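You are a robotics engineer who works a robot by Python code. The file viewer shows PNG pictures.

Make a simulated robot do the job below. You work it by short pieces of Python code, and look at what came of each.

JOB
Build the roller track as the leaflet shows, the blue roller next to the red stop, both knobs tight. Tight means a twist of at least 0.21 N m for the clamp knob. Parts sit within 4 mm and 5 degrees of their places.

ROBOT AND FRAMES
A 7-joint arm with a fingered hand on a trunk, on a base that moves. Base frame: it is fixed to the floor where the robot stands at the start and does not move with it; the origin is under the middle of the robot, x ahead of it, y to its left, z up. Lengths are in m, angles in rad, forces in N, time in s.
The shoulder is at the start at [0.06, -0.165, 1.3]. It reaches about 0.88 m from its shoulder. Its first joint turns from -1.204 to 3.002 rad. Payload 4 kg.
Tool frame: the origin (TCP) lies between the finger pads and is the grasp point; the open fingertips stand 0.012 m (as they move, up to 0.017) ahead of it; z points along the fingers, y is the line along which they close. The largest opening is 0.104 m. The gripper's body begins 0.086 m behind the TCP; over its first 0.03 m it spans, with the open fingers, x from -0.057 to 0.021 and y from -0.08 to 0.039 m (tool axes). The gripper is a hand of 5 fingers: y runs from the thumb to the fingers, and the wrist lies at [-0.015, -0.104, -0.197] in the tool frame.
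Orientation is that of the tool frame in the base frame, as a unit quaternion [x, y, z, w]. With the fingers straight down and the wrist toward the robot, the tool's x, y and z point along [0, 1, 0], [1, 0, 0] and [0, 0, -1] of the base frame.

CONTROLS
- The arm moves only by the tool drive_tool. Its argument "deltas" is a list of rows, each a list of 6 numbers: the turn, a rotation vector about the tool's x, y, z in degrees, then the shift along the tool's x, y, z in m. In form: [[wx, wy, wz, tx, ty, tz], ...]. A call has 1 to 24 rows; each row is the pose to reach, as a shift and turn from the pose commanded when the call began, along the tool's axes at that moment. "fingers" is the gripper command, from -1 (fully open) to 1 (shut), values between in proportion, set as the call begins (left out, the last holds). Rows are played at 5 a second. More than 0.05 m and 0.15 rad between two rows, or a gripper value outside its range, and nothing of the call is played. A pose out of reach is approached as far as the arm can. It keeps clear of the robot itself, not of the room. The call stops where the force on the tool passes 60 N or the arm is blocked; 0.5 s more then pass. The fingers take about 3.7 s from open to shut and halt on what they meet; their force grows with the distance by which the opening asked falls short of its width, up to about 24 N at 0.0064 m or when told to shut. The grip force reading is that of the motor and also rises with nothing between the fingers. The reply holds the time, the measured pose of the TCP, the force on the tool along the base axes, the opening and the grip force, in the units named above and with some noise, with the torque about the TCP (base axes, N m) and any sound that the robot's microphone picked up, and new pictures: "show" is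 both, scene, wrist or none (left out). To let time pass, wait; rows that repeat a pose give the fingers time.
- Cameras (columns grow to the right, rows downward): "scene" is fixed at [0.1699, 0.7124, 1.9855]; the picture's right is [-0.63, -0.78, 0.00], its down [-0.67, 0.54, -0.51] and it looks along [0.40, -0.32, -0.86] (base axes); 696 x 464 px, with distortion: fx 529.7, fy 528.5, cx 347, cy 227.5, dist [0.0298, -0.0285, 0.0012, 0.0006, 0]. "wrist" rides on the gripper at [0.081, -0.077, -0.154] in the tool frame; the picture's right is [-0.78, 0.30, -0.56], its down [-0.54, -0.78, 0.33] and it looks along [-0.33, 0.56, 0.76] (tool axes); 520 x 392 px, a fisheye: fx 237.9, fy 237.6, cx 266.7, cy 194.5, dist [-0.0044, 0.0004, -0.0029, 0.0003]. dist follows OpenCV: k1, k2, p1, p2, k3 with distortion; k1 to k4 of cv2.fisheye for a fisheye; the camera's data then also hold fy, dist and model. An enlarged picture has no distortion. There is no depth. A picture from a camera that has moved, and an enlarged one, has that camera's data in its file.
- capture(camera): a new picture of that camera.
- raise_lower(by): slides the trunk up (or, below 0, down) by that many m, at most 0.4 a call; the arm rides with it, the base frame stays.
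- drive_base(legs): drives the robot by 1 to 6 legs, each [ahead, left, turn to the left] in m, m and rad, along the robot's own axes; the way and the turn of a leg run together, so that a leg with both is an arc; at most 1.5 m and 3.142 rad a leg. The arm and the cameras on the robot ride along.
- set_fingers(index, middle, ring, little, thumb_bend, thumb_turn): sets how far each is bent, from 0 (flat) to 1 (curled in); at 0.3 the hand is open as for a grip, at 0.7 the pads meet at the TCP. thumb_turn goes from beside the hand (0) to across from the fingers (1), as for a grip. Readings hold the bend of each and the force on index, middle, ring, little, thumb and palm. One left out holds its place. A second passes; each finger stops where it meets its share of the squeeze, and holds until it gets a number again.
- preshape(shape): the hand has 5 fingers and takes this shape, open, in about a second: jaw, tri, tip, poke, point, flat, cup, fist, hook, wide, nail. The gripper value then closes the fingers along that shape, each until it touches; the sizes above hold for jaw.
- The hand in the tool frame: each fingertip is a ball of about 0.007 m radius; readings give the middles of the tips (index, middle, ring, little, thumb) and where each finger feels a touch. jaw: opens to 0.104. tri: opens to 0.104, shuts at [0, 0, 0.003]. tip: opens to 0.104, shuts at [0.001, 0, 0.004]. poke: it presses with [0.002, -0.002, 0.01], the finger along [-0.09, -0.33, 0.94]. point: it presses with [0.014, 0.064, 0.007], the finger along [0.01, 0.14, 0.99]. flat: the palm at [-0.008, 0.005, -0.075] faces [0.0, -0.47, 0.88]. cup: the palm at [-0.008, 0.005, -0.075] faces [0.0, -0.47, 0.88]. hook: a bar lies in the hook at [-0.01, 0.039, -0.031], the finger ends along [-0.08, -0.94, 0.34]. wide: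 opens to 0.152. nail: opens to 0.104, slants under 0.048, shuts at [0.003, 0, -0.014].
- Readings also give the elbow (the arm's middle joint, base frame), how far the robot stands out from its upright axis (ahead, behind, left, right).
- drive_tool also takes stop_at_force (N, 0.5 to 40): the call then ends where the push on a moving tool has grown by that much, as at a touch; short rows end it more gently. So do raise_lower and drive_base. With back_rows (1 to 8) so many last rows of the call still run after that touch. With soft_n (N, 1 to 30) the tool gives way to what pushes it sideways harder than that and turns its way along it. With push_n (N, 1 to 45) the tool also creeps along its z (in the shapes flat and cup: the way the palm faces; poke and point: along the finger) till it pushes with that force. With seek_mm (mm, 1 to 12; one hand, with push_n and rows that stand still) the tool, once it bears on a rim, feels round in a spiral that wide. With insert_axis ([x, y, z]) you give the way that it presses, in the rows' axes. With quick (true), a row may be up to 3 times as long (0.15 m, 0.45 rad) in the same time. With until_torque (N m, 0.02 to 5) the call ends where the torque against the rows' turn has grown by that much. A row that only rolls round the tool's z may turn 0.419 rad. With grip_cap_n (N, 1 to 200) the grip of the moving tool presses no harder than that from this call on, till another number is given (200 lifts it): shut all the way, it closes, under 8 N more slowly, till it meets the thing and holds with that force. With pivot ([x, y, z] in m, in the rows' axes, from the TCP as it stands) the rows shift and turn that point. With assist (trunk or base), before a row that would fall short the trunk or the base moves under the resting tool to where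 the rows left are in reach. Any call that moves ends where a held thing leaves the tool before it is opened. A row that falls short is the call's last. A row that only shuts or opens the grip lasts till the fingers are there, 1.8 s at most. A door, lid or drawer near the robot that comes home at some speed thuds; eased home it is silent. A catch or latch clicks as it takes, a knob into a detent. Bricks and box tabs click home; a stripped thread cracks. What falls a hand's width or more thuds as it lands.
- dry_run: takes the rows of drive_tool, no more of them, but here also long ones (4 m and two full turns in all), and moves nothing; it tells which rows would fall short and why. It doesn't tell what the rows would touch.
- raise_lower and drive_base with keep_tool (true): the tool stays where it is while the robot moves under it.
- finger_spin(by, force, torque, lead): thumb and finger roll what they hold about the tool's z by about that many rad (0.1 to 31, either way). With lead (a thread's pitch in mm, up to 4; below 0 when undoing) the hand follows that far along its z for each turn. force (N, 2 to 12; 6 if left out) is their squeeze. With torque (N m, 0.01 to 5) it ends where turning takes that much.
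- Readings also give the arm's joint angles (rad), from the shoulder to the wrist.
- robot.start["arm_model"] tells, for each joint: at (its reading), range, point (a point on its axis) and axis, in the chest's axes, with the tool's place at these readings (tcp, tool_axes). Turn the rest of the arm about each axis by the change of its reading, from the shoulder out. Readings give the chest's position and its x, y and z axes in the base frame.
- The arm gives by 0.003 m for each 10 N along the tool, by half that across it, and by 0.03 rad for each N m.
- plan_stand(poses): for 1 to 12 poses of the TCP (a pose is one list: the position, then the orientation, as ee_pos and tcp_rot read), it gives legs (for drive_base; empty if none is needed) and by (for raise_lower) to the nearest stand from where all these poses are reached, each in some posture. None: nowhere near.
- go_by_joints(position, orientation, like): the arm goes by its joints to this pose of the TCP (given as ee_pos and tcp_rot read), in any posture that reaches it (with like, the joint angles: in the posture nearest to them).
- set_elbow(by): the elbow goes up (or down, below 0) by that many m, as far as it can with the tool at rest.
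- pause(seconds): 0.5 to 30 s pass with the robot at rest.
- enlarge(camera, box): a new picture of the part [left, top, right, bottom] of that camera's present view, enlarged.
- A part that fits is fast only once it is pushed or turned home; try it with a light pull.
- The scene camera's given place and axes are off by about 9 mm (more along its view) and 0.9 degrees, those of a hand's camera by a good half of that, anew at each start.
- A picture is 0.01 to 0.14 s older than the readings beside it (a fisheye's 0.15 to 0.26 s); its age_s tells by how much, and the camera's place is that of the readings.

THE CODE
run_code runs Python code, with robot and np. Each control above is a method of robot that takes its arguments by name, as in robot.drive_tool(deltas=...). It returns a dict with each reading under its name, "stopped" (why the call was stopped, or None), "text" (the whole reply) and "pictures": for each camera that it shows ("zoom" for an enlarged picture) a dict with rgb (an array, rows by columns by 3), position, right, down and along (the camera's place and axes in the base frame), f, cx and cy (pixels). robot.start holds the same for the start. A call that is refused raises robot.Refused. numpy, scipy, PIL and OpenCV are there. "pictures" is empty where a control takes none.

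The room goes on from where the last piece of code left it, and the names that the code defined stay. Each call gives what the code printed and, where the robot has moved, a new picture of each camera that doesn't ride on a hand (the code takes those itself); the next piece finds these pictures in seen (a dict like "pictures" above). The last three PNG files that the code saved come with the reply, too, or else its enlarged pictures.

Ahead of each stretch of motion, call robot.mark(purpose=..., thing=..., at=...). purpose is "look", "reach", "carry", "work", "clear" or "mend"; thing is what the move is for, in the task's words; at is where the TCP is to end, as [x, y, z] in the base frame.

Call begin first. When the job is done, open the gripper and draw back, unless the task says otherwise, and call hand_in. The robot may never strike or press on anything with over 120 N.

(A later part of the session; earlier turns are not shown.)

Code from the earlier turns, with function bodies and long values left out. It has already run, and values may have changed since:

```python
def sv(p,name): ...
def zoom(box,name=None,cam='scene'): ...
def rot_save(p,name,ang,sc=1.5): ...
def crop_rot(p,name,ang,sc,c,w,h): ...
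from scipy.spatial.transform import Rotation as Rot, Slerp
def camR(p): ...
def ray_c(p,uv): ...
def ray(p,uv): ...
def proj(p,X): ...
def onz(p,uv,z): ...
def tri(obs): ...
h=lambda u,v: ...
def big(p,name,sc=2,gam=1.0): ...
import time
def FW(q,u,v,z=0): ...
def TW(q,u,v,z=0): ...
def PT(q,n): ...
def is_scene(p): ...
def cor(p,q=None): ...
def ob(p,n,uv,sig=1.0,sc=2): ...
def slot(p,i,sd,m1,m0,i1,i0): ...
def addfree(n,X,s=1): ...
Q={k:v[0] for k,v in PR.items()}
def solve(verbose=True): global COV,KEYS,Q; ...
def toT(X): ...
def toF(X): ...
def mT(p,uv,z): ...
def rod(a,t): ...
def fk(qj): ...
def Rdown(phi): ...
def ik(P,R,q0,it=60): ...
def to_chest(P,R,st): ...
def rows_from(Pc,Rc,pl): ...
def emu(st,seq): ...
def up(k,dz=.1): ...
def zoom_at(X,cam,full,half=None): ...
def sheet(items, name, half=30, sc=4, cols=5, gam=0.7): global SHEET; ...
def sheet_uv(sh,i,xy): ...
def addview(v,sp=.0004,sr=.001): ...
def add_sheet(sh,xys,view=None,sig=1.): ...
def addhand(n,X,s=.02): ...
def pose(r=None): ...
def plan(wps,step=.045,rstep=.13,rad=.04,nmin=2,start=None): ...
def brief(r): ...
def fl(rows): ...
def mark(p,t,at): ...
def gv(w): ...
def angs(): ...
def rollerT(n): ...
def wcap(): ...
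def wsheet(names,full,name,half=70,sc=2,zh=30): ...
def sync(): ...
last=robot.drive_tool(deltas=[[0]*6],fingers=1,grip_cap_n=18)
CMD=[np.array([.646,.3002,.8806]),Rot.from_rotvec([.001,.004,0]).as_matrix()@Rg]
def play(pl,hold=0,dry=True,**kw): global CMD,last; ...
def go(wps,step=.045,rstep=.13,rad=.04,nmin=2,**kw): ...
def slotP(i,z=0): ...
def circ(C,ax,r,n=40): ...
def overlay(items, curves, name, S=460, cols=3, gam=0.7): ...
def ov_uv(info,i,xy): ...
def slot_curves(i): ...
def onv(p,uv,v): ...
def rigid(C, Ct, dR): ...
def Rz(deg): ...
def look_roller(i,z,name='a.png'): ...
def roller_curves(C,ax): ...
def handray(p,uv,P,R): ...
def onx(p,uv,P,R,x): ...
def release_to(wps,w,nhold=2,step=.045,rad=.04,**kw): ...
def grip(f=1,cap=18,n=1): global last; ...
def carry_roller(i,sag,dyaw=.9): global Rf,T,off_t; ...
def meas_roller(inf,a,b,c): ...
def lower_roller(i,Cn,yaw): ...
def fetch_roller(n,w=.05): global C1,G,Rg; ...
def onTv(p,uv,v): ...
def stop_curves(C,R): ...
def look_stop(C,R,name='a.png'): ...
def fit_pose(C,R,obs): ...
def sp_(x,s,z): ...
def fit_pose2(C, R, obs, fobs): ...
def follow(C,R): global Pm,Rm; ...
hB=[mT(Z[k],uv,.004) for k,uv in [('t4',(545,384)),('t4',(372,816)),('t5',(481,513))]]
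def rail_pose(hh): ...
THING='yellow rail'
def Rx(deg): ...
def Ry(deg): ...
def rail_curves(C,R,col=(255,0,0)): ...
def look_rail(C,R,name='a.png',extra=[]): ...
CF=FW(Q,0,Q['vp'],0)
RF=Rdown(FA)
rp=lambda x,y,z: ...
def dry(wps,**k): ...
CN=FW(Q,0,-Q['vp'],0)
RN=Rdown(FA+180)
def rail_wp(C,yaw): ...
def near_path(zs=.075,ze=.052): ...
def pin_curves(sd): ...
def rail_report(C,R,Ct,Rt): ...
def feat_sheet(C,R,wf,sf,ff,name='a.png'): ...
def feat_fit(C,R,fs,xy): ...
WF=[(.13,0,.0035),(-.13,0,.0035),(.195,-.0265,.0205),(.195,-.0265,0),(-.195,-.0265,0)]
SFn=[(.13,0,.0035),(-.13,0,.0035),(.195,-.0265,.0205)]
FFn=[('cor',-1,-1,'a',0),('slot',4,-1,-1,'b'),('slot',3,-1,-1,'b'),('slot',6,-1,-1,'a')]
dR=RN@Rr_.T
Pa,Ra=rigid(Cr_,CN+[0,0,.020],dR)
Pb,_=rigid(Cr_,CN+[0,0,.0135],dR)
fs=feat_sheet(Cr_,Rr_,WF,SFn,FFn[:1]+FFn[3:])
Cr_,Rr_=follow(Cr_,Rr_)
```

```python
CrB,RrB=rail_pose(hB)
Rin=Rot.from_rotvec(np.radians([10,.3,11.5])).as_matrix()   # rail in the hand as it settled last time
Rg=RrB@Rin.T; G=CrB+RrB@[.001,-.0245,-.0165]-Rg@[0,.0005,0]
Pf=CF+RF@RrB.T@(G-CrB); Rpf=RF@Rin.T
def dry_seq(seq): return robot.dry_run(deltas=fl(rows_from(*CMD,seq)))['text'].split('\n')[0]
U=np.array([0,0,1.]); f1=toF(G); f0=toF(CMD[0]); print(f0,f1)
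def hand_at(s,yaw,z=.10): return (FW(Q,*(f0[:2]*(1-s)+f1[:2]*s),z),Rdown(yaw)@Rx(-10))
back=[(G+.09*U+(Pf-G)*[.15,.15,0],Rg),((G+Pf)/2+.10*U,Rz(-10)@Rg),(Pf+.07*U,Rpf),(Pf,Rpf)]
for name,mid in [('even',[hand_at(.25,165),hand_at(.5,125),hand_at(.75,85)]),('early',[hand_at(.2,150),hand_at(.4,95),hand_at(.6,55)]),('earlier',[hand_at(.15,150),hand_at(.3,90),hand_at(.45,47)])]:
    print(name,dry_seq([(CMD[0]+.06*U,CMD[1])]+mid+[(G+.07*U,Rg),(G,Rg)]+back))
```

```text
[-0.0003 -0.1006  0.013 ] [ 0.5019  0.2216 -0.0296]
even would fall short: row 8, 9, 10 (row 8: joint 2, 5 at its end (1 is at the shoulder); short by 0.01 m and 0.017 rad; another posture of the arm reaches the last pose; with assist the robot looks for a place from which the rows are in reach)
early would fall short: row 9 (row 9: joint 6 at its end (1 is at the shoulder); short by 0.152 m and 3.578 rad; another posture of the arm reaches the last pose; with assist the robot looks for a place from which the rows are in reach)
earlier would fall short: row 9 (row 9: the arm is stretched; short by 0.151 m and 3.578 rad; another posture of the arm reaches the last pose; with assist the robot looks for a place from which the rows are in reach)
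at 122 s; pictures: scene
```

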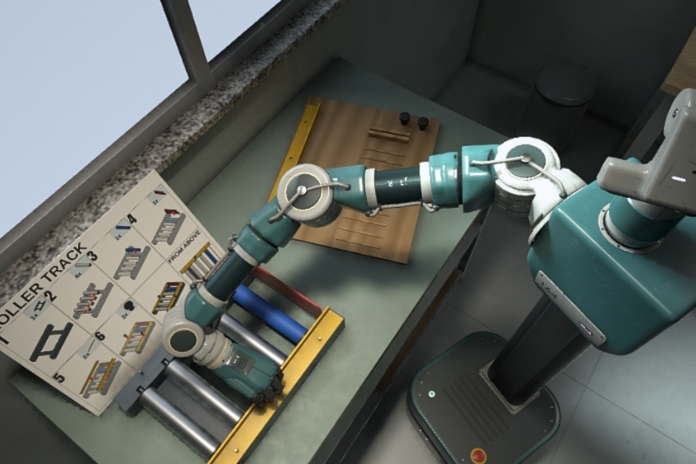

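```python
mids={'even':[hand_at(.25,165),hand_at(.5,125),hand_at(.75,85)],'early':[hand_at(.2,150),hand_at(.4,95),hand_at(.6,55)]}
for name,mid in mids.items():
  for dy in (0,12,25,40,50):
    for s in (.3,.5):
        back=[(G+.08*U,Rg),(G+(Pf-G)*s+.10*U,Rz(dy)@Rg),(Pf+.07*U,Rpf),(Pf,Rpf)]
        print(name,dy,s,dry_seq([(CMD[0]+.06*U,CMD[1])]+mid+[(G+.07*U,Rg),(G,Rg)]+back)[:130])
```

```text
even 0 0.3 would fall short: row 9, 10 (row 9: joint 6 at its end (1 is at the shoulder); short by 0.213 m and 3.491 rad; another posture of 
even 0 0.5 would fall short: row 9 (row 9: joint 6 at its end (1 is at the shoulder); short by 0.155 m and 3.56 rad; another posture of the a
even 12 0.3 would fall short: row 9, 10 (row 9: joint 5, 6 at its end (1 is at the shoulder); short by 0.219 m and 3.456 rad; another posture 
even 12 0.5 would fall short: row 9 (row 9: joint 4, 6 at its end (1 is at the shoulder); short by 0.16 m and 3.543 rad; another posture of th
even 25 0.3 would fall short: row 9, 10 (row 9: joint 5, 6 at its end (1 is at the shoulder); short by 0.227 m and 3.421 rad; another posture 
even 25 0.5 would fall short: row 9 (row 9: joint 6 at its end (1 is at the shoulder); short by 0.168 m and 3.578 rad; another posture of the 
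even 40 0.3 would fall short: row 9, 10 (row 9: joint 5, 6 at its end (1 is at the shoulder); short by 0.237 m and 3.421 rad; another posture 
even 40 0.5 would fall short: row 9, 10 (row 9: joint 6 at its end (1 is at the shoulder); short by 0.175 m and 3.543 rad; another posture of 
even 50 0.3 would fall short: row 9, 10 (row 9: joint 5, 6 at its end (1 is at the shoulder); short by 0.244 m and 3.421 rad; another posture 
even 50 0.5 would fall short: row 9, 10 (row 9: joint 6 at its end (1 is at the shoulder); short by 0.18 m and 3.526 rad; another posture of t
early 0 0.3 would fall short: row 9, 10 (row 9: joint 6 at its end (1 is at the shoulder); short by 0.213 m and 3.491 rad; another posture of 
early 0 0.5 would fall short: row 9 (row 9: joint 6 at its end (1 is at the shoulder); short by 0.156 m and 3.578 rad; another posture of the 
early 12 0.3 would fall short: row 9, 10 (row 9: joint 5, 6 at its end (1 is at the shoulder); short by 0.219 m and 3.473 rad; another posture 
early 12 0.5 would fall short: row 9 (row 9: joint 4, 6 at its end (1 is at the shoulder); short by 0.16 m and 3.543 rad; another posture of th
early 25 0.3 would fall short: row 9, 10 (row 9: joint 6 at its end (1 is at the shoulder); short by 0.23 m and 3.491 rad; another posture of t
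early 25 0.5 would fall short: row 9, 10 (row 9: joint 6 at its end (1 is at the shoulder); short by 0.167 m and 3.578 rad; another posture of 
early 40 0.3 would fall short: row 9 (row 9: joint 6 at its end (1 is at the shoulder); short by 0.238 m and 3.438 rad; another posture of the 
early 40 0.5 would fall short: row 9, 10 (row 9: joint 5, 6 at its end (1 is at the shoulder); short by 0.175 m and 3.543 rad; another posture 
early 50 0.3 would fall short: row 9 (row 9: joint 6 at its end (1 is at the shoulder); short by 0.246 m and 3.438 rad; another posture of the 
early 50 0.5 would fall short: row 9, 10 (row 9: joint 5, 6 at its end (1 is at the shoulder); short by 0.18 m and 3.526 rad; another posture o
at 122 s; pictures: scene
```

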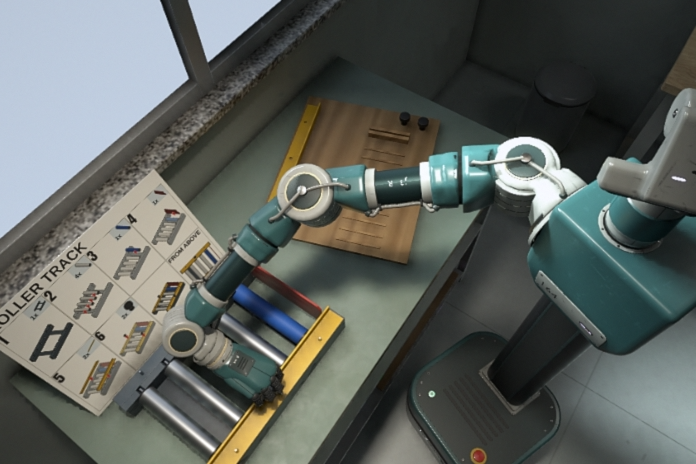

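```python
def rows_from(Pc,Rc,pl):
    out=[]; prev=np.zeros(3)
    for P,R in pl:
        v=Rot.from_matrix(Rc.T@R).as_rotvec(); n=np.linalg.norm(v)
        if n>1e-6:
            v2=v*(1-2*np.pi/n)
            if np.linalg.norm(v2-prev)<np.linalg.norm(v-prev): v=v2
        prev=v; out.append(list(np.degrees(v))+list(Rc.T@(np.array(P)-Pc)))
    return out
mids['earlier']=[hand_at(.15,150),hand_at(.3,90),hand_at(.45,47)]
for name,mid in mids.items():
  for dy in (-10,12,25,40):
    for s in (.5,):
        back=[(G+.08*U,Rg),(G+(Pf-G)*s+.10*U,Rz(dy)@Rg),(Pf+.07*U,Rpf),(Pf,Rpf)]
        print(name,dy,s,dry_seq([(CMD[0]+.06*U,CMD[1])]+mid+[(G+.07*U,Rg),(G,Rg)]+back)[:130])
```

```text
even -10 0.5 every row is in reach
even 12 0.5 would fall short: row 9, 10 (row 9: joint 2, 5 at its end (1 is at the shoulder); short by 0.184 m and 0.419 rad; another posture 
even 25 0.5 every row is in reach
even 40 0.5 every row is in reach
early -10 0.5 every row is in reach
early 12 0.5 every row is in reach
early 25 0.5 every row is in reach
early 40 0.5 every row is in reach
earlier -10 0.5 every row is in reach
earlier 12 0.5 every row is in reach
earlier 25 0.5 every row is in reach
earlier 40 0.5 every row is in reach
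at 122 s; pictures: scene
```

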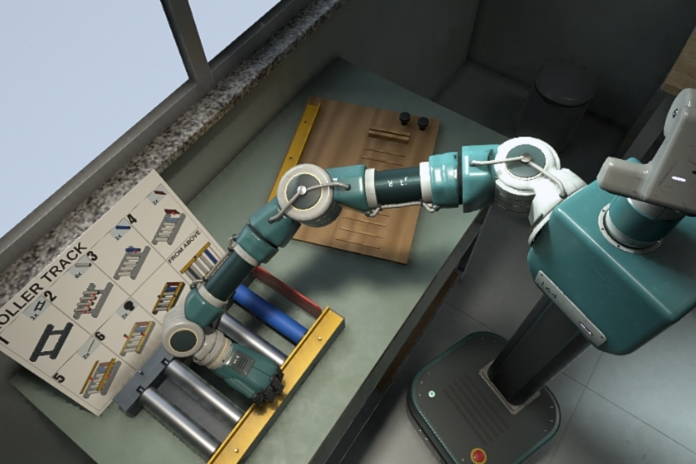

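```python
mid=mids['early']; mark('reach',THING,G)
SAG_T=np.array([0,-.0015,0])
release_to([(CMD[0]+.06*U,CMD[1]),mid[0]],.015,rad=.03)
go(mid[1:]+[(G-SAG_T+.09*U,Rg),(G-SAG_T+.028*U,Rg)],rstep=.14,fingers=gv(.024))
print(Rg.T@(pose()[0]-G),last['fingertips'])
inf=look_rail(CrB,RrB)
```

```text
t 127.1 P [0.5762 0.5898 1.0097] yaw 149.87 zaxis [-0.154  0.088] F [-1.1, -0.2, 0.2] M [-0.02, 0.01, 0.02] gap 0.0169 grip 0.0 [0.0, 0.0, 0.0, 0.1, 0.0, 0.0] elbow [0.7163, 0.2295, 1.2899] q [1.499, 1.429, -1.834, 1.649, 2.396, -0.873, -1.375] STOP None
    joints allow a turn about the tool's z of : [0.524, -2.269]
   meas-cmd mm [ 1.  -1.5  0.8] mrad [ 1.1  4.1 -2.1] chest [0.212, 0.1559, 1.3025]
t 132.4 P [0.9256 0.269  0.9055] yaw 46.78 zaxis [0.135 0.107] F [-0.2, 0.2, 0.1] M [-0.02, 0.02, -0.02] gap 0.0247 grip 0.1 [0.0, 0.1, 0.0, 0.0, 0.0, 0.1] elbow [0.6569, 0.0027, 1.3014] q [1.513, 2.119, -2.251, 1.511, 1.044, -0.033, 0.599] STOP None
    joints allow a turn about the tool's z of : [0.0, 0.0]
   meas-cmd mm [-1.5 -1.2 -1.9] mrad [-2.3 -0.3 -1.4] chest [0.2112, 0.1532, 1.3011]
[ 0.0007  0.0037 -0.0259] [[0.0065, 0.0188, 0.0039], [-0.0109, 0.0192, 0.0043], [-0.0271, 0.0203, -0.0007], [-0.0427, 0.0225, -0.0123], [-0.0002, -0.0203, 0.0031]]
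at 132 s; pictures: scene, a.png
```

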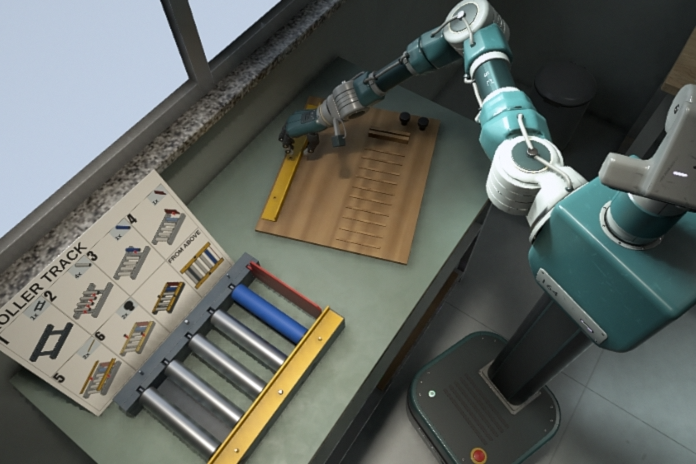

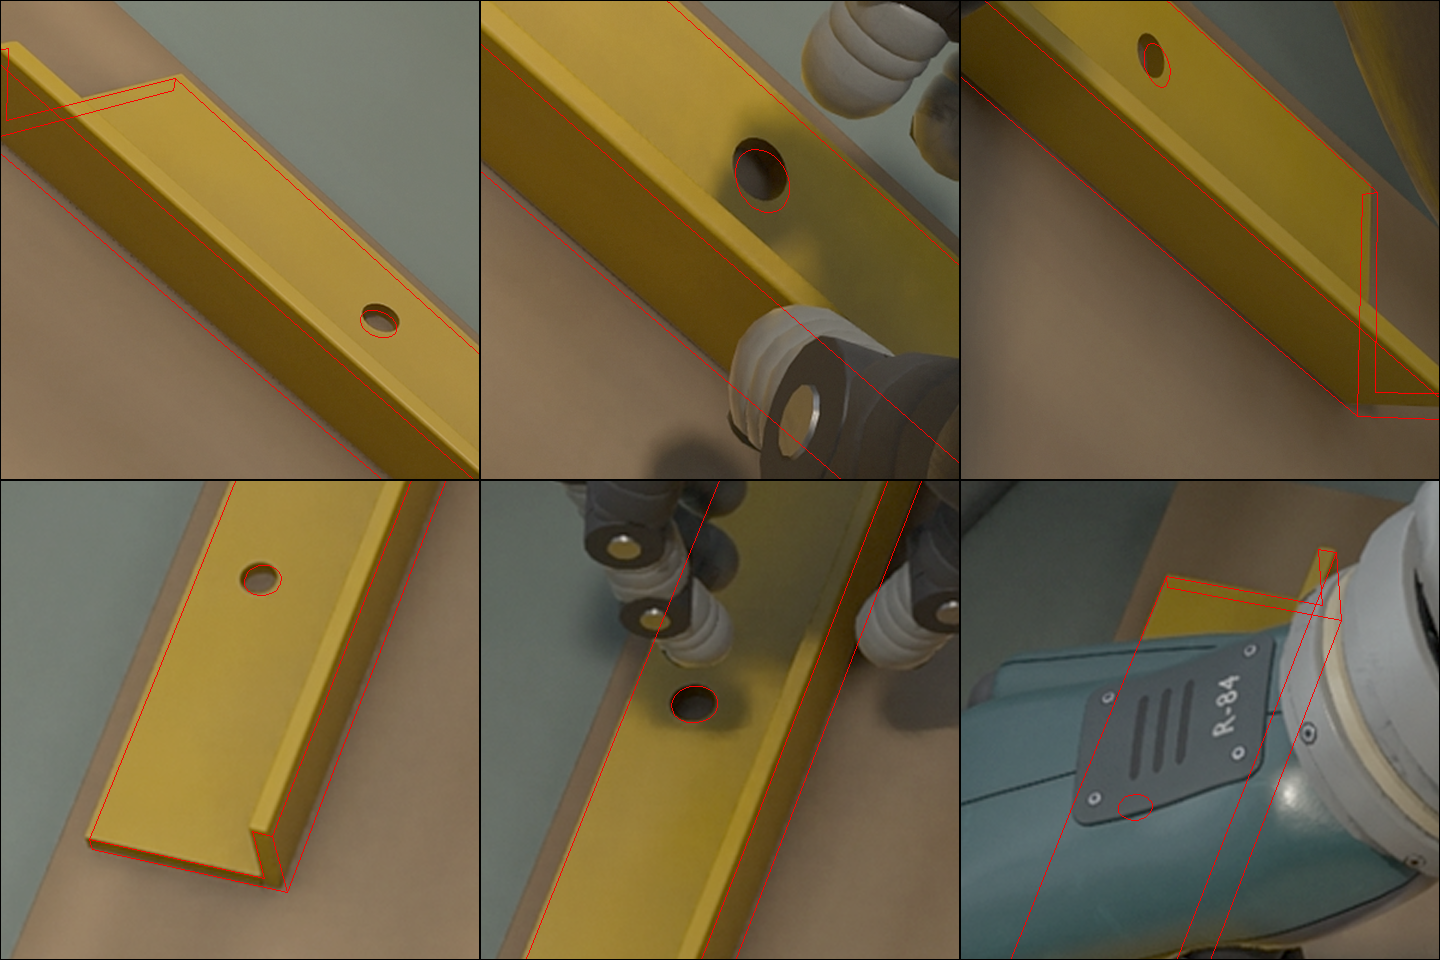

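```python
go([(G-np.array([-.001,-.0015,-.001]),Rg)],step=.008,stop_at_force=4)
print(pose()[0]-G)
grip(1,14)
Pm,Rm=pose(); Cr_,Rr_=CrB,RrB
dR=RF@Rr_.T; Pb,Rb=rigid(Cr_,CF+[0,0,.052],dR)
half=Rot.from_rotvec(Rot.from_matrix(dR).as_rotvec()*.25).as_matrix()
W=[(CMD[0]+.045*U,CMD[1]),(CMD[0]+(Pb-CMD[0])*[.2,.2,0]+[0,0,.12],half@CMD[1]),(Pb+[0,0,.02],Rb),(Pb,Rb)]
print(dry(W,step=.035,rad=.05))
```

```text
t 134.0 P [0.929  0.2667 0.8805] yaw 46.89 zaxis [0.137 0.107] F [0.4, 0.1, -0.4] M [0.03, 0.02, 0.01] gap 0.0247 grip 0.0 [0.0, 0.1, 0.0, 0.1, 0.1, 0.0] elbow [0.6584, 0.008, 1.2752] q [1.635, 2.105, -2.372, 1.449, 1.026, -0.012, 0.581] STOP None
    joints allow a turn about the tool's z of : [2.443, -1.92]
   meas-cmd mm [ 0.9 -3.5  0.1] mrad [-3.2 -2.3  0.3] chest [0.2112, 0.1531, 1.3011]
[ 0.0019 -0.002   0.0011]
t 135.7 P [0.9289 0.2669 0.8806] yaw 46.89 zaxis [0.137 0.107] F [1.2, 0.4, 0.9] M [0.01, 0.0, 0.02] gap 0.0 grip 12.1 [3.4, 4.0, 0.7, 0.1, 6.9, 0.1] elbow [0.6584, 0.008, 1.2752] q [1.635, 2.107, -2.37, 1.449, 1.025, -0.012, 0.581] STOP None
    mean force : [0.6, 0.37, 0.02]
    touch : [[0.0068, 0.004, 0.0026], [-0.01, 0.0001, 0.0045], [-0.0258, -0.0019, -0.0001], None, [-0.0008, -0.002, 0.0035]]
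    joints allow a turn about the tool's z of : [2.443, -1.92]
[[0.0055, 0.009, 0.0043], [-0.0108, 0.0046, 0.0049], [-0.0278, 0.0029, 0.0018], [-0.044, 0.0041, -0.0131], [0.0009, -0.0074, 0.0032]]
(19, 'every row is in reach')
at 136 s; pictures: scene
```

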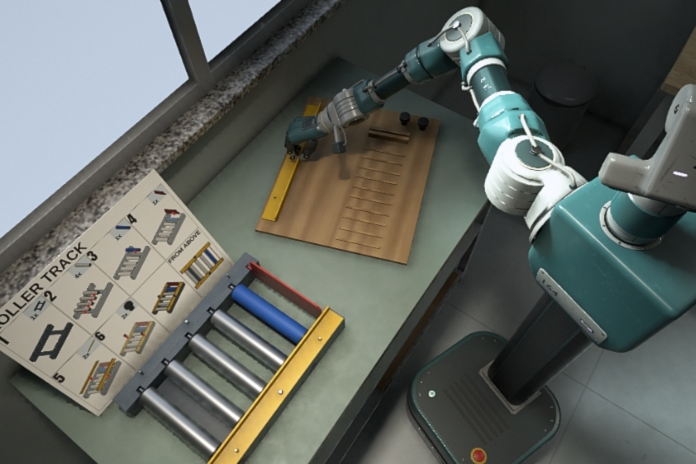

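```python
mark('carry',THING,rigid(Cr_,CF,dR)[0])
go([(CMD[0]+.03*U,CMD[1])],step=.015)
assert last['finger forces'][4]>10 and last['force'][2]<-1
go(W[1:],step=.035,rad=.05)
time.sleep(.5)
Cr_,Rr_=follow(Cr_,Rr_); rail_report(Cr_,Rr_,CF,RF)
inf=look_rail(Cr_,Rr_,extra=pin_curves(1)); w=wcap(); big(w,'b.png',2,.8)
```

```text
t 137.0 P [0.9281 0.2678 0.9114] yaw 46.77 zaxis [0.132 0.106] F [-0.2, -0.2, -1.5] M [-0.05, 0.0, 0.01] gap 0.0 grip 14.1 [7.1, 4.4, 0.9, 0.0, 12.1, 0.0] elbow [0.6554, 0.0047, 1.3049] q [1.473, 2.114, -2.231, 1.515, 1.051, -0.021, 0.613] STOP None
    touch : [[0.0072, 0.0053, 0.0025], [-0.01, -0.0013, 0.002], [-0.0261, -0.0039, -0.0016], None, [0.0001, -0.0014, 0.0037]]
    joints allow a turn about the tool's z of : [0.0, 0.0]
   meas-cmd mm [ 0.  -2.4  1. ] mrad [-3.5  2.3 -1.4] chest [0.2117, 0.1532, 1.301]
t 141.8 P [0.6835 0.7236 0.9798] yaw 26.19 zaxis [0.164 0.06 ] F [-0.2, 0.0, -2.5] M [-0.02, 0.05, 0.04] gap 0.0 grip 14.1 [7.4, 5.6, 0.9, 0.0, 13.7, 0.0] elbow [0.6622, 0.383, 1.3024] q [1.616, 0.948, -2.075, 1.506, 0.754, -1.257, 1.894] STOP None
    touch : [[0.0066, 0.004, 0.0027], [-0.0092, 0.0003, 0.0032], [-0.0261, -0.0038, -0.0009], None, [0.0001, -0.0017, 0.0034]]
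    joints allow a turn about the tool's z of : [1.571, -1.047]
   meas-cmd mm [ 0.6 -1.5  1.5] mrad [ 4.4  0.3 -3.6] chest [0.2117, 0.1597, 1.3004]
centre [-0.0018  0.1268  0.0532] rot [-0.0452  0.4708  0.2238] hole err mm [array([-1.8,  0.7, 54.3]), array([-1.8, -0.3, 52.2])] in hand [-0.0028  0.0209  0.0216] [ 9.9814  0.5226 11.5348]
at 142 s; pictures: scene, a.png, b.png
```

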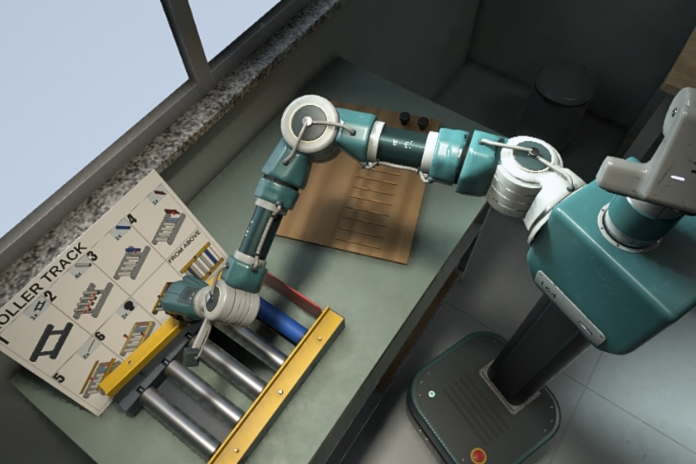

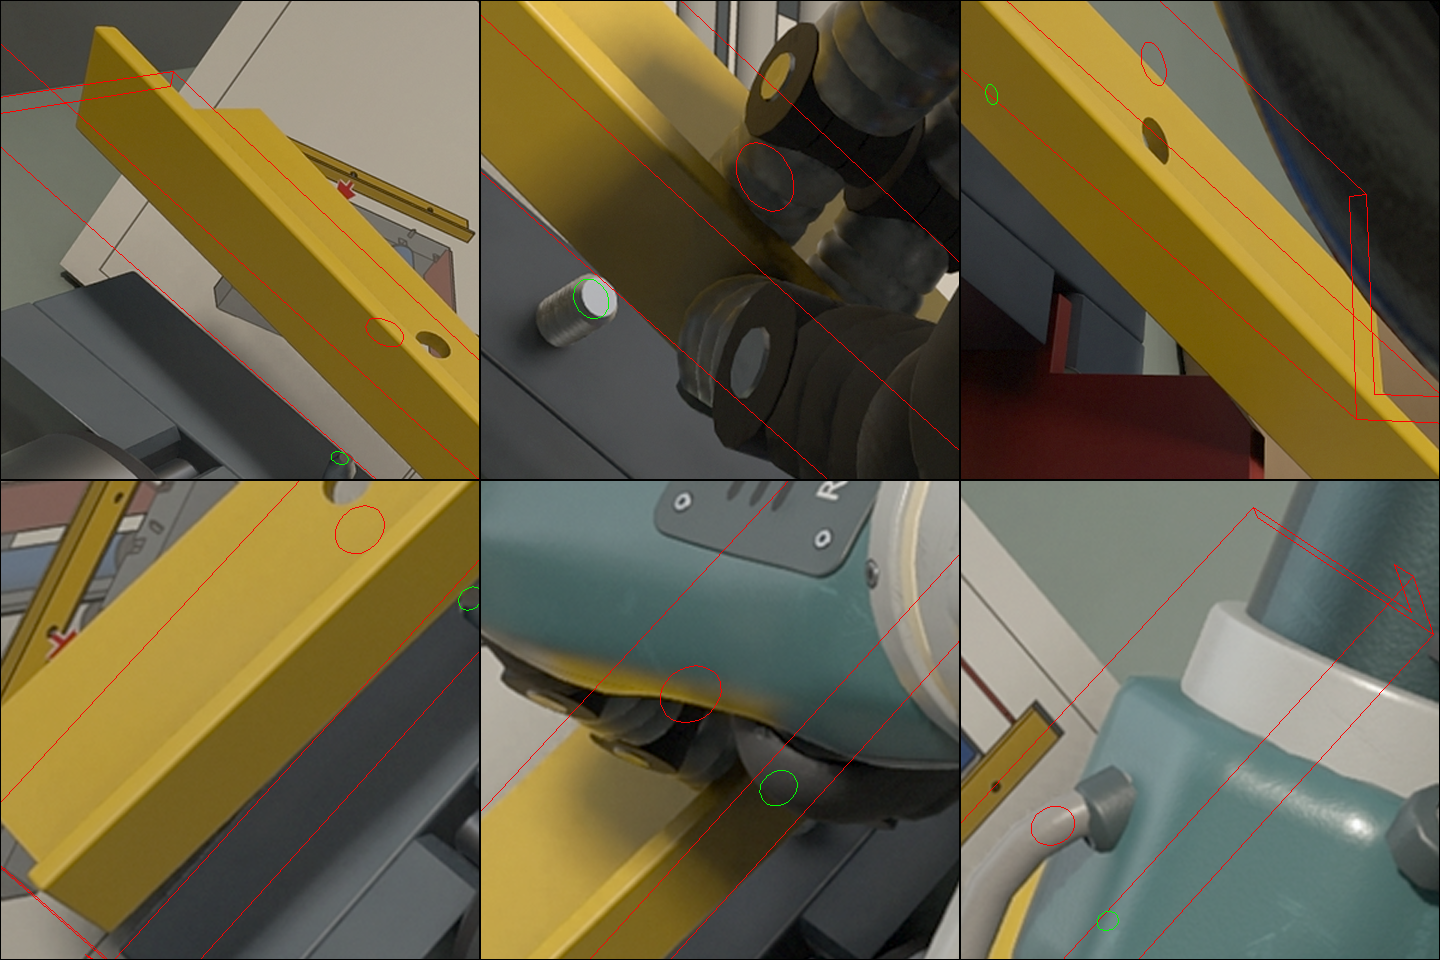

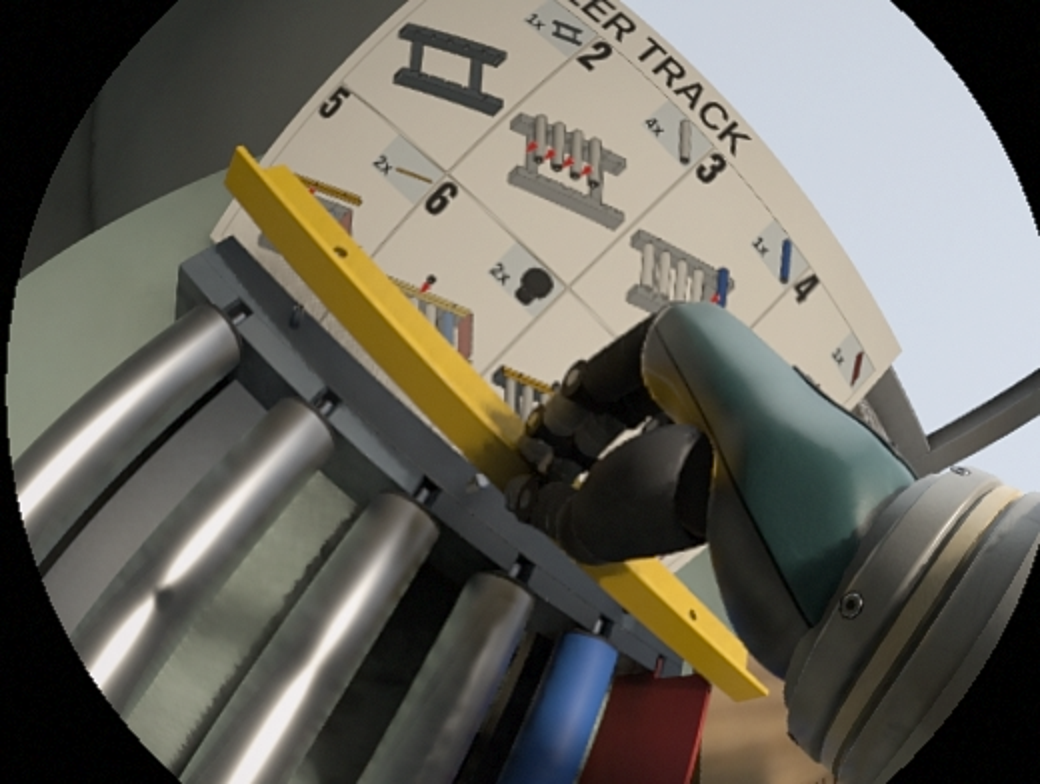

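```python
print(last['fingertips'])
o=[(ov_uv(inf,i,a),rp(*m)) for i,a,m in [(0,(96,27),(.195,-.0265,.0205)),(0,(76,126),(.195,-.0265,0)),(0,(259,109),(.195,.013,.0035)),(0,(433,345),(.13,0,.0035)),(2,(1156,142),(-.13,0,.0035)),(3,(345,484),(.13,0,.0035)),(3,(109,934),(.195,-.0265,0)),(3,(43,890),(.195,-.0265,.0205))]]
fo=[(ov_uv(inf,0,(341,461)),('pin',-1,1)),(ov_uv(inf,1,(596,297)),('stud',1)),(ov_uv(inf,0,(134,271)),('cor',-1,1,'c',0))]
Cr_,Rr_=fit_pose2(Cr_,Rr_,o,fo); rail_report(Cr_,Rr_,CF,RF)
WF=[(.13,0,.0035),(-.13,0,.0035),(.195,-.0265,.0205),(.195,-.0265,0),(-.195,-.0265,0),(-.195,-.0265,.0205),(.195,.013,.0035)]
SFf=[(.13,0,.0035),(.195,-.0265,0),(.195,.013,.0035)]
FFf=[('stud',1),('pin',-1,1),('cor',-1,1,'a',0),('slot',6,-1,1,'a'),('slot',4,-1,1,'b')]
fs=feat_sheet(Cr_,Rr_,WF,SFf,FFf)
```

```text
[[0.0055, 0.009, 0.0043], [-0.01, 0.0038, 0.0039], [-0.0276, 0.0006, -0.0001], [-0.0426, 0.0021, -0.0119], [0.0002, -0.0064, 0.003]]
res [-1.5  1.  -1.6 -0.1 -0.3  0.6 -0.2  0.5 -0.3 -0.3  1.8 -3.1 -1.1  0.2 -1.3  0.8  2.3 -1.7  0.4  0.4  0.5 -0.2 -1.1  0.2 -0.1 -0.3 -0.3  1.1] sd [0.4 0.2 0.5 3.5 9.3 2.2]
centre [0.002  0.125  0.0503] rot [6.3253 0.0692 5.0951] hole err mm [array([ 2.5,  9.9, 49.8]), array([  1.5, -13.1,  50.7])] in hand [-0.0061  0.0179  0.0242] [16.3909  0.3224 16.3692]
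at 142 s; pictures: a.png
```

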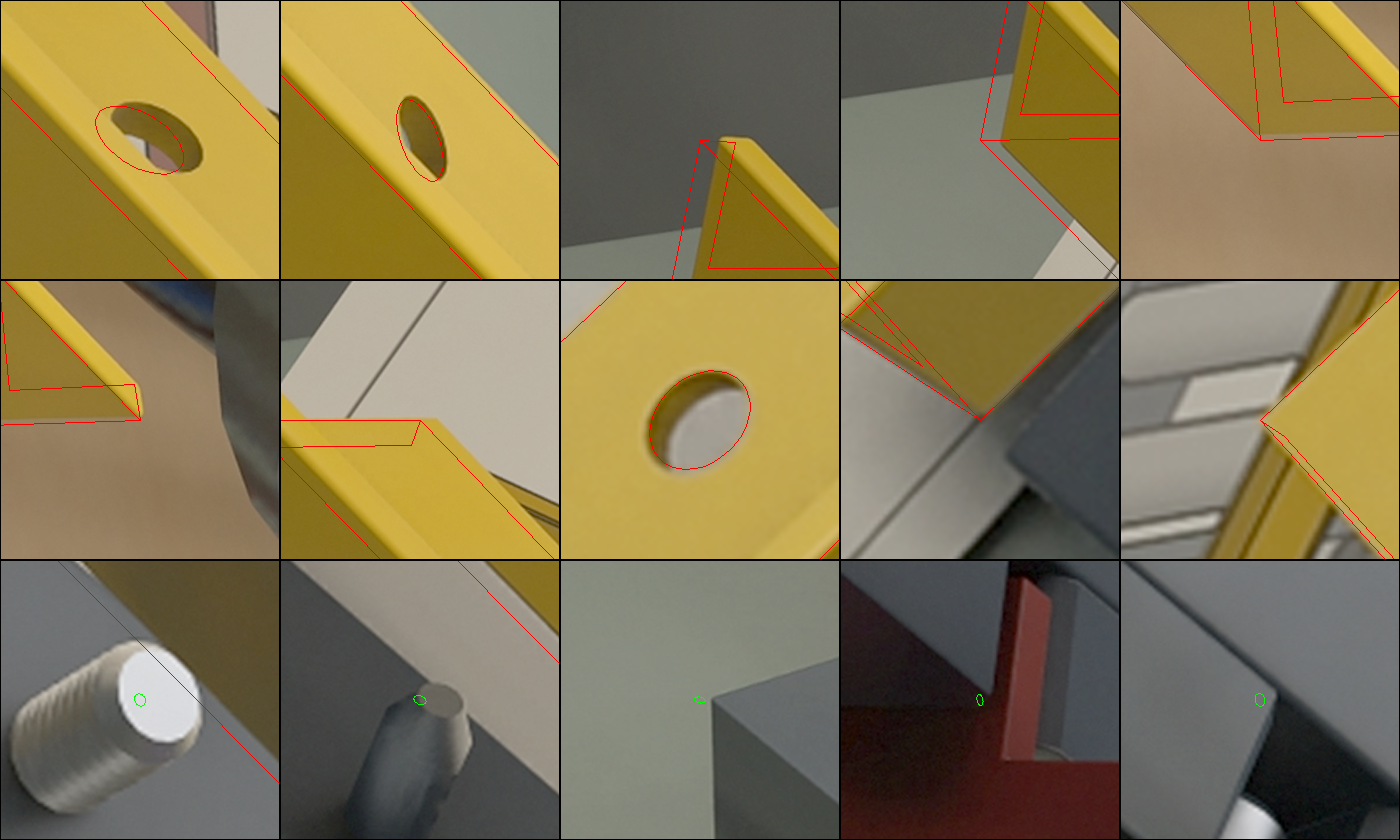

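```python
Cr_,Rr_=feat_fit(Cr_,Rr_,fs,{0:(157,137),1:(423,137),2:(720,138),3:(1000,141),4:(1258,135),5:(142,416),6:(436,419),7:(698,422),8:(981,419),9:(1262,421),10:(158,694),11:(441,700),12:(712,700),13:(994,695),14:(1278,695)})
rail_report(Cr_,Rr_,CF,RF)
dR=RF@Rr_.T; out=RF@[0,.001,0]; Pa,Ra=rigid(Cr_,CF+out+[0,0,.048],dR); Pb,_=rigid(Cr_,CF+out*.5+[0,0,.022],dR)
go([(Pa,Ra),(Pb,Ra)],step=.008,rstep=.035,rad=.003)
time.sleep(.8)
Cr_,Rr_=follow(Cr_,Rr_); rail_report(Cr_,Rr_,CF,RF)
FFf=[('cor',-1,1,'a',0),('slot',6,-1,1,'a'),('slot',4,-1,1,'b'),('slot',2,1,1,'b'),('slot',1,1,1,'b')]
fs=feat_sheet(Cr_,Rr_,WF,SFf,FFf)
```

```text
res [ 0.2  0.9 -0.  -0.1 -0.8  0.7 -1.4 -0.6  0.8  0.2 -0.7 -0.3 -0.3  0.5  0.6 -0.7 -0.9 -0.2 -0.8 -0.6  0.6  0.3 -0.2 -0.9  1.4 -0.5 -0.5  0.2  0.1 -0.2 -1.1
  0.4 -0.6  0.1 -0.   0.4] sd [0.2 0.1 0.3 1.8 7.1 1.1]
centre [0.002  0.1251 0.0497] rot [6.5622 0.2316 5.1047] hole err mm [array([ 2.5, 10.1, 49.6]), array([  1.5, -13.1,  49.8])] in hand [-0.0061  0.0179  0.0248] [16.6114  0.507  16.3931]
t 144.2 P [0.6825 0.7246 0.9481] yaw 31.88 zaxis [0.264 0.099] F [-0.1, 0.5, -1.7] M [-0.02, 0.05, -0.02] gap 0.0 grip 13.6 [7.6, 5.5, 0.9, 0.0, 14.1, 0.0] elbow [0.6591, 0.3875, 1.2814] q [1.538, 0.925, -2.11, 1.518, 0.564, -1.237, 1.972] STOP None
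    touch : [[0.0074, 0.0049, 0.0033], [-0.0097, 0.0, 0.0031], [-0.0265, -0.0046, -0.0017], None, [0.0, -0.0024, 0.0047]]
    joints allow a turn about the tool's z of : [1.92, -1.222]
   meas-cmd mm [-0.1 -0.4  0.2] mrad [-0.3  1.7 -1.6] chest [0.2115, 0.1597, 1.3004]
centre [-0.0013  0.1267  0.0207] rot [ 0.1285 -0.2643 -0.0855] hole err mm [array([-1.3, -0.1, 20.1]), array([-1.3,  0.3, 21.3])] in hand [-0.0061  0.0179  0.0248] [16.6114  0.507  16.3931]
at 144 s; pictures: scene, a.png
```

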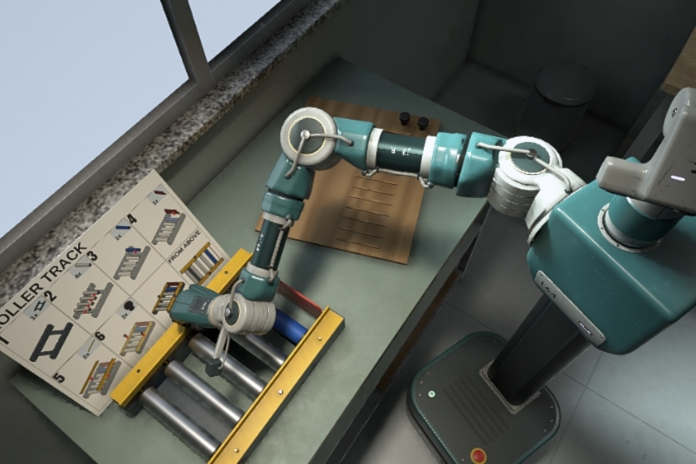

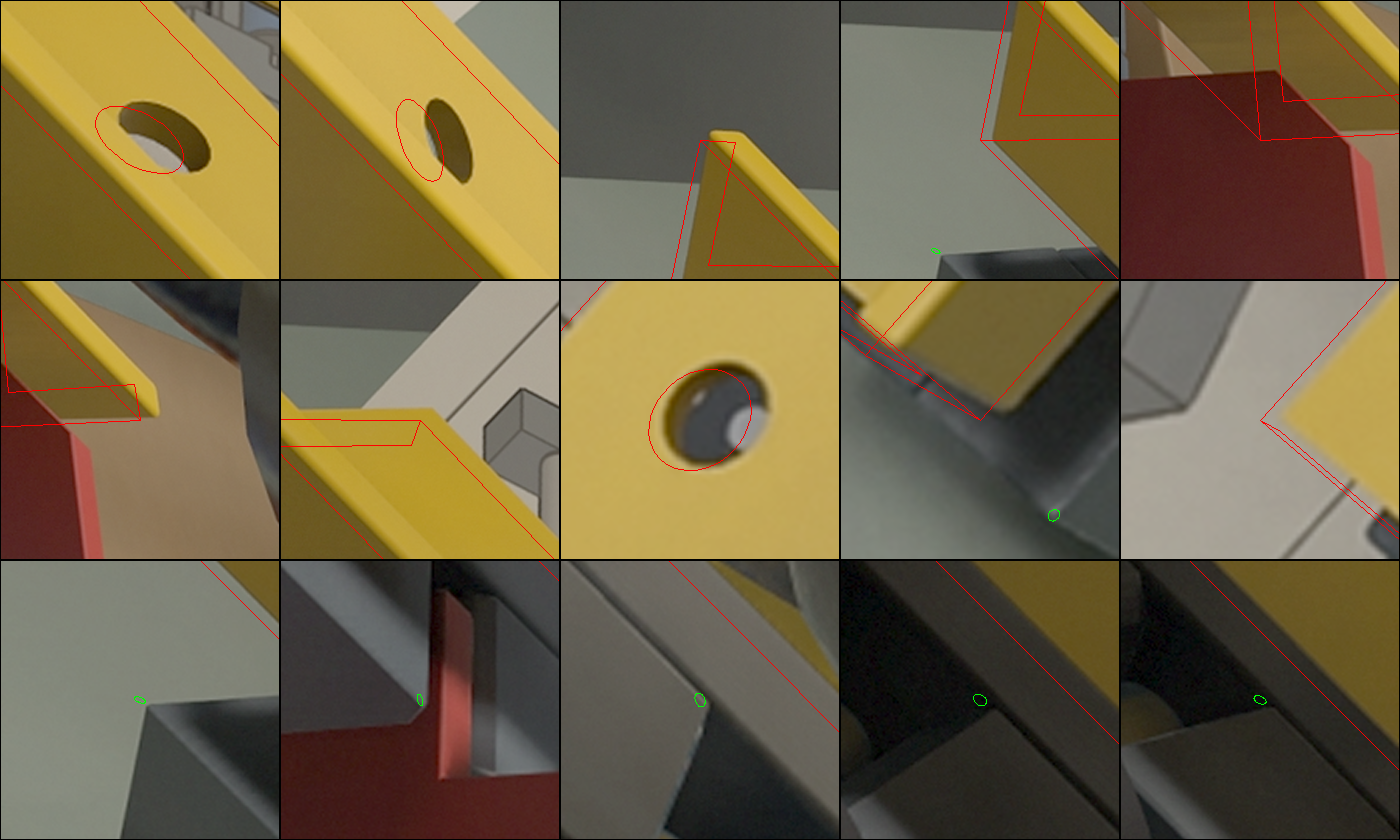

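```python
xy={0:(165,137),1:(449,141),2:(710,131),3:(992,140),5:(159,417),6:(434,409),7:(717,413),8:(1007,414),9:(1283,414),10:(146,705),12:(712,707),13:(998,708),14:(1272,706)}
C_,R_=feat_fit(Cr_,Rr_,fs,xy); rail_report(C_,R_,CF,RF)
fs2=feat_sheet(C_,R_,[],[(-.13,0,.0035),(-.195,.013,.0035),(-.195,-.0265,.0205),(.13,0,.0035)],[])
```

```text
res [-0.3  1.1  0.1  0.1 -1.   0.8 -1.9 -1.3 -0.   0.1 -1.4  0.8  0.  -2.  -0.6 -1.1 -1.2 -0.1  2.3 -0.4  0.3 -0.  -0.4 -0.5  1.  -0.3 -0.7  0.8 -0.3 -0.5 -0.4
  0.5] sd [0.2 0.1 0.3 2.6 7.6 1.4]
centre [0.0001 0.1264 0.0228] rot [-0.1867 -0.0419 -0.6614] hole err mm [array([ 0.1, -1.7, 22.7]), array([ 0.1,  1.3, 22.9])] in hand [-0.0074  0.0179  0.0227] [16.2586  0.7633 15.8531]
at 144 s; pictures: a.png
```

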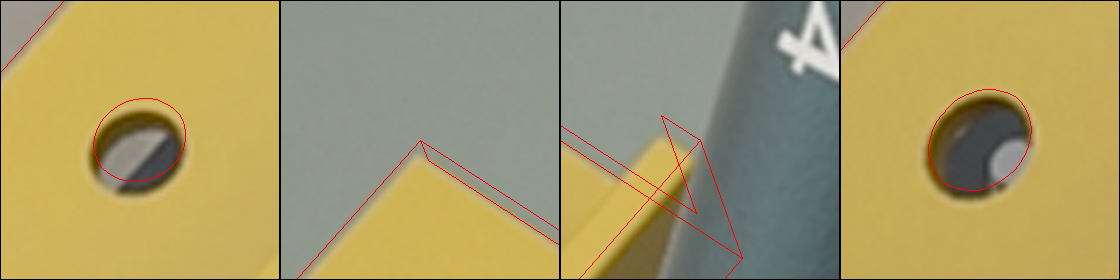

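```python
inf,ms,n=fs
o=[(ov_uv(inf,i,a),ms[i]) for i,a in xy.items() if i<n]+[(ov_uv(fs2[0],i,a),fs2[1][i]) for i,a in {0:(137,153),1:(419,155),2:(658,137)}.items()]
Cr_,Rr_=fit_pose2(C_,R_,o,[(ov_uv(inf,i,a),ms[i]) for i,a in xy.items() if i>=n]); rail_report(Cr_,Rr_,CF,RF)
dR=RF@Rr_.T; assert Rot.from_matrix(dR).magnitude()<.03
Pa,Ra=rigid(Cr_,CF+[0,0,.020],dR); Pb,_=rigid(Cr_,CF+[0,0,.0135],dR)
go([(Pa,Ra),(Pb,Ra)],step=.003,rstep=.01,rad=.002,stop_at_force=3)
time.sleep(.5)
Cr_,Rr_=follow(Cr_,Rr_); rail_report(Cr_,Rr_,CF,RF)
SFf=[(.13,0,.0035),(-.13,0,.0035),(.195,.013,.0035),(-.195,.013,.0035)]
fs=feat_sheet(Cr_,Rr_,WF[:3]+WF[5:6],SFf,[FFf[0],FFf[2]])
```

```text
res [-1.5  1.8 -1.9 -0.   0.9 -0.4 -2.  -2.6  0.3 -1.9 -2.3  2.7 -0.8 -0.9 -2.3 -0.9 -1.   1.6 -1.3 -2.5 -1.9 -2.   7.8 -0.6  2.2 -0.8  1.8  1.7 -0.4 -0.8  1.
 -0.9  0.3  0.4 -0.4  0.2  1.   1.7] sd [0.2 0.1 0.2 2.2 5.9 1. ]
centre [-0.0002  0.127   0.0216] rot [ 1.9198  0.0429 -0.7575] hole err mm [array([-0.2, -1.3, 21.7]), array([-0.2,  2.1, 21.5])] in hand [-0.0072  0.0181  0.024 ] [18.3363  1.1651 15.7686]
Traceback (most recent call last):
  File "code66", line 5, in <module>
    dR=RF@Rr_.T; assert Rot.from_matrix(dR).magnitude()<.03
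                        ^^^^^^^^^^^^^^^^^^^^^^^^^^^^^^^^^^^
AssertionError
at 144 s; pictures: none, as the robot has not moved
```

```python
Cr_,Rr_=fit_pose2(C_,R_,o[:-1],[(ov_uv(inf,i,a),ms[i]) for i,a in xy.items() if i>=n]); rail_report(Cr_,Rr_,CF,RF)
dR=RF@Rr_.T; assert Rot.from_matrix(dR).magnitude()<.03
Pa,Ra=rigid(Cr_,CF+[0,0,.020],dR); Pb,_=rigid(Cr_,CF+[0,0,.0135],dR)
go([(Pa,Ra),(Pb,Ra)],step=.003,rstep=.01,rad=.002,stop_at_force=3)
time.sleep(.5)
Cr_,Rr_=follow(Cr_,Rr_); rail_report(Cr_,Rr_,CF,RF)
SFf=[(.13,0,.0035),(-.13,0,.0035),(.195,.013,.0035),(-.195,.013,.0035)]
fs=feat_sheet(Cr_,Rr_,WF[:3]+WF[5:6],SFf,[FFf[0],FFf[2]])
```

```text
res [-1.   1.2 -1.2  0.5 -0.8  0.6 -2.  -1.6 -0.7  0.2 -1.7  1.2 -0.4 -1.3 -1.6 -0.7 -1.7  0.4  1.2 -2.   0.8 -2.1  2.2 -0.4  1.6 -0.  -0.1 -0.8  1.1 -0.4 -0.5
  0.6 -0.5  0.3 -0.2  0.7] sd [0.2 0.1 0.3 2.6 7.2 1. ]
centre [-0.0001  0.1265  0.0222] rot [ 0.2074  0.0669 -0.6319] hole err mm [array([-0.1, -1.5, 22.3]), array([-0.1,  1.3, 22. ])] in hand [-0.0072  0.0178  0.0233] [16.6346  0.9233 15.898 ]
t 145.5 P [0.6835 0.7239 0.9407] yaw 31.50 zaxis [0.271 0.097] F [-0.3, 0.2, -1.5] M [-0.03, 0.05, 0.02] gap 0.0 grip 14.3 [7.8, 5.5, 0.8, 0.0, 14.1, 0.1] elbow [0.6551, 0.394, 1.2834] q [1.545, 0.904, -2.147, 1.504, 0.571, -1.232, 2.002] STOP None
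    touch : [[0.0068, 0.0053, 0.0027], [-0.0088, -0.0008, 0.0037], [-0.0266, -0.0036, -0.0015], None, [0.0001, -0.0019, 0.0036]]
    joints allow a turn about the tool's z of : [1.745, -1.222]
   meas-cmd mm [ 0.9 -1.3  1.5] mrad [-0.3 -0.3  1.8] chest [0.2103, 0.1603, 1.2992]
centre [0.0011 0.1273 0.0149] rot [-0.1143 -0.0304 -0.1972] hole err mm [array([ 1.1,  0.3, 14.8]), array([ 1.1,  1.2, 15. ])] in hand [-0.0072  0.0178  0.0233] [16.6346  0.9233 15.898 ]
at 146 s; pictures: scene, a.png
```

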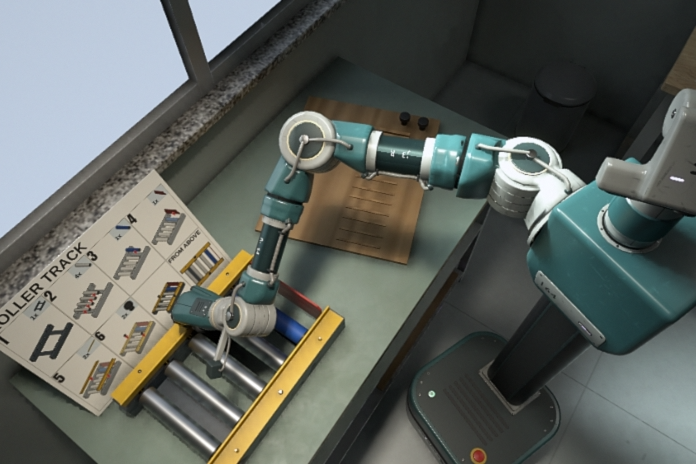

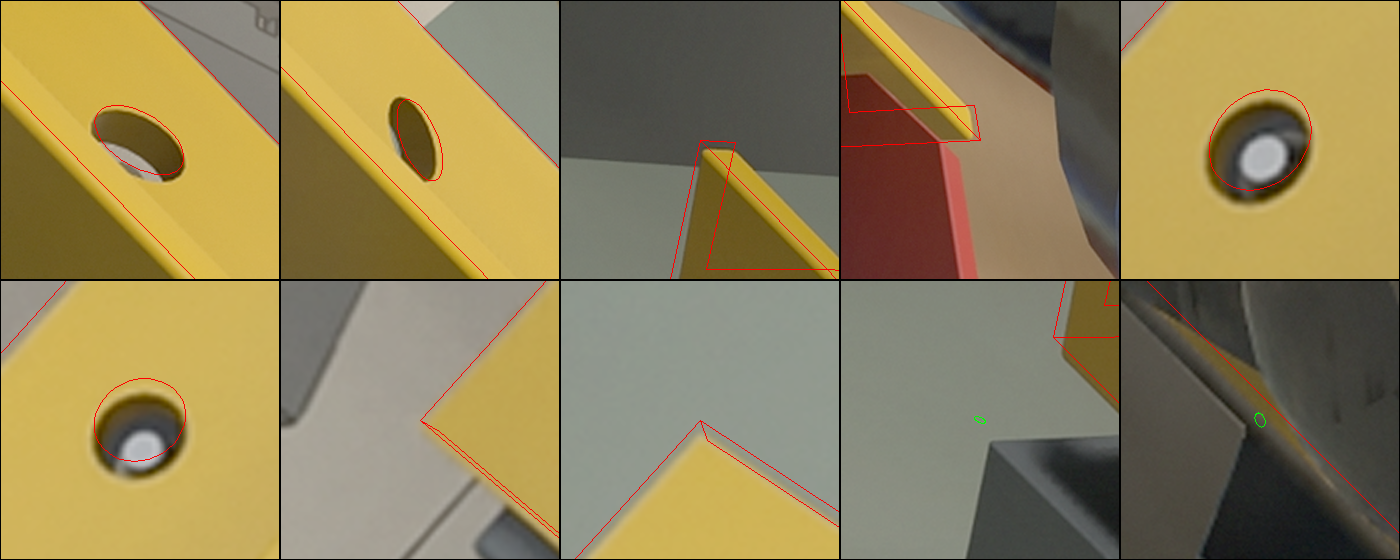

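```python
go([(CMD[0]+[0,0,-.016],CMD[1])],step=.004,stop_at_force=6)
Cr_,Rr_=follow(Cr_,Rr_); rail_report(Cr_,Rr_,CF,RF)
inf=look_rail(CF,RF,extra=pin_curves(1))
```

```text
t 147.0 P [0.6835 0.7234 0.926 ] yaw 31.33 zaxis [0.272 0.098] F [0.8, -0.1, 4.0] M [-0.02, 0.01, -0.04] gap 0.0 grip 13.7 [8.4, 6.1, 1.1, 0.0, 14.8, 0.1] elbow [0.6547, 0.3932, 1.2743] q [1.506, 0.888, -2.14, 1.471, 0.553, -1.215, 2.021] STOP None
    touch : [[0.0071, 0.0054, 0.0031], [-0.0089, -0.0006, 0.0025], [-0.0266, -0.0043, -0.001], None, [0.0004, -0.0021, 0.0038]]
    joints allow a turn about the tool's z of : [1.745, -1.222]
   meas-cmd mm [ 0.9 -1.8  2.8] mrad [ 1.8 -1.3 -0.7] chest [0.2099, 0.1584, 1.2987]
centre [0.0016 0.1272 0.0002] rot [-0.198   0.0737 -0.0534] hole err mm [array([1.6, 0.5, 0.4]), array([1.6, 0.8, 0.1])] in hand [-0.0072  0.0178  0.0233] [16.6346  0.9233 15.898 ]
at 147 s; pictures: scene, a.png
```

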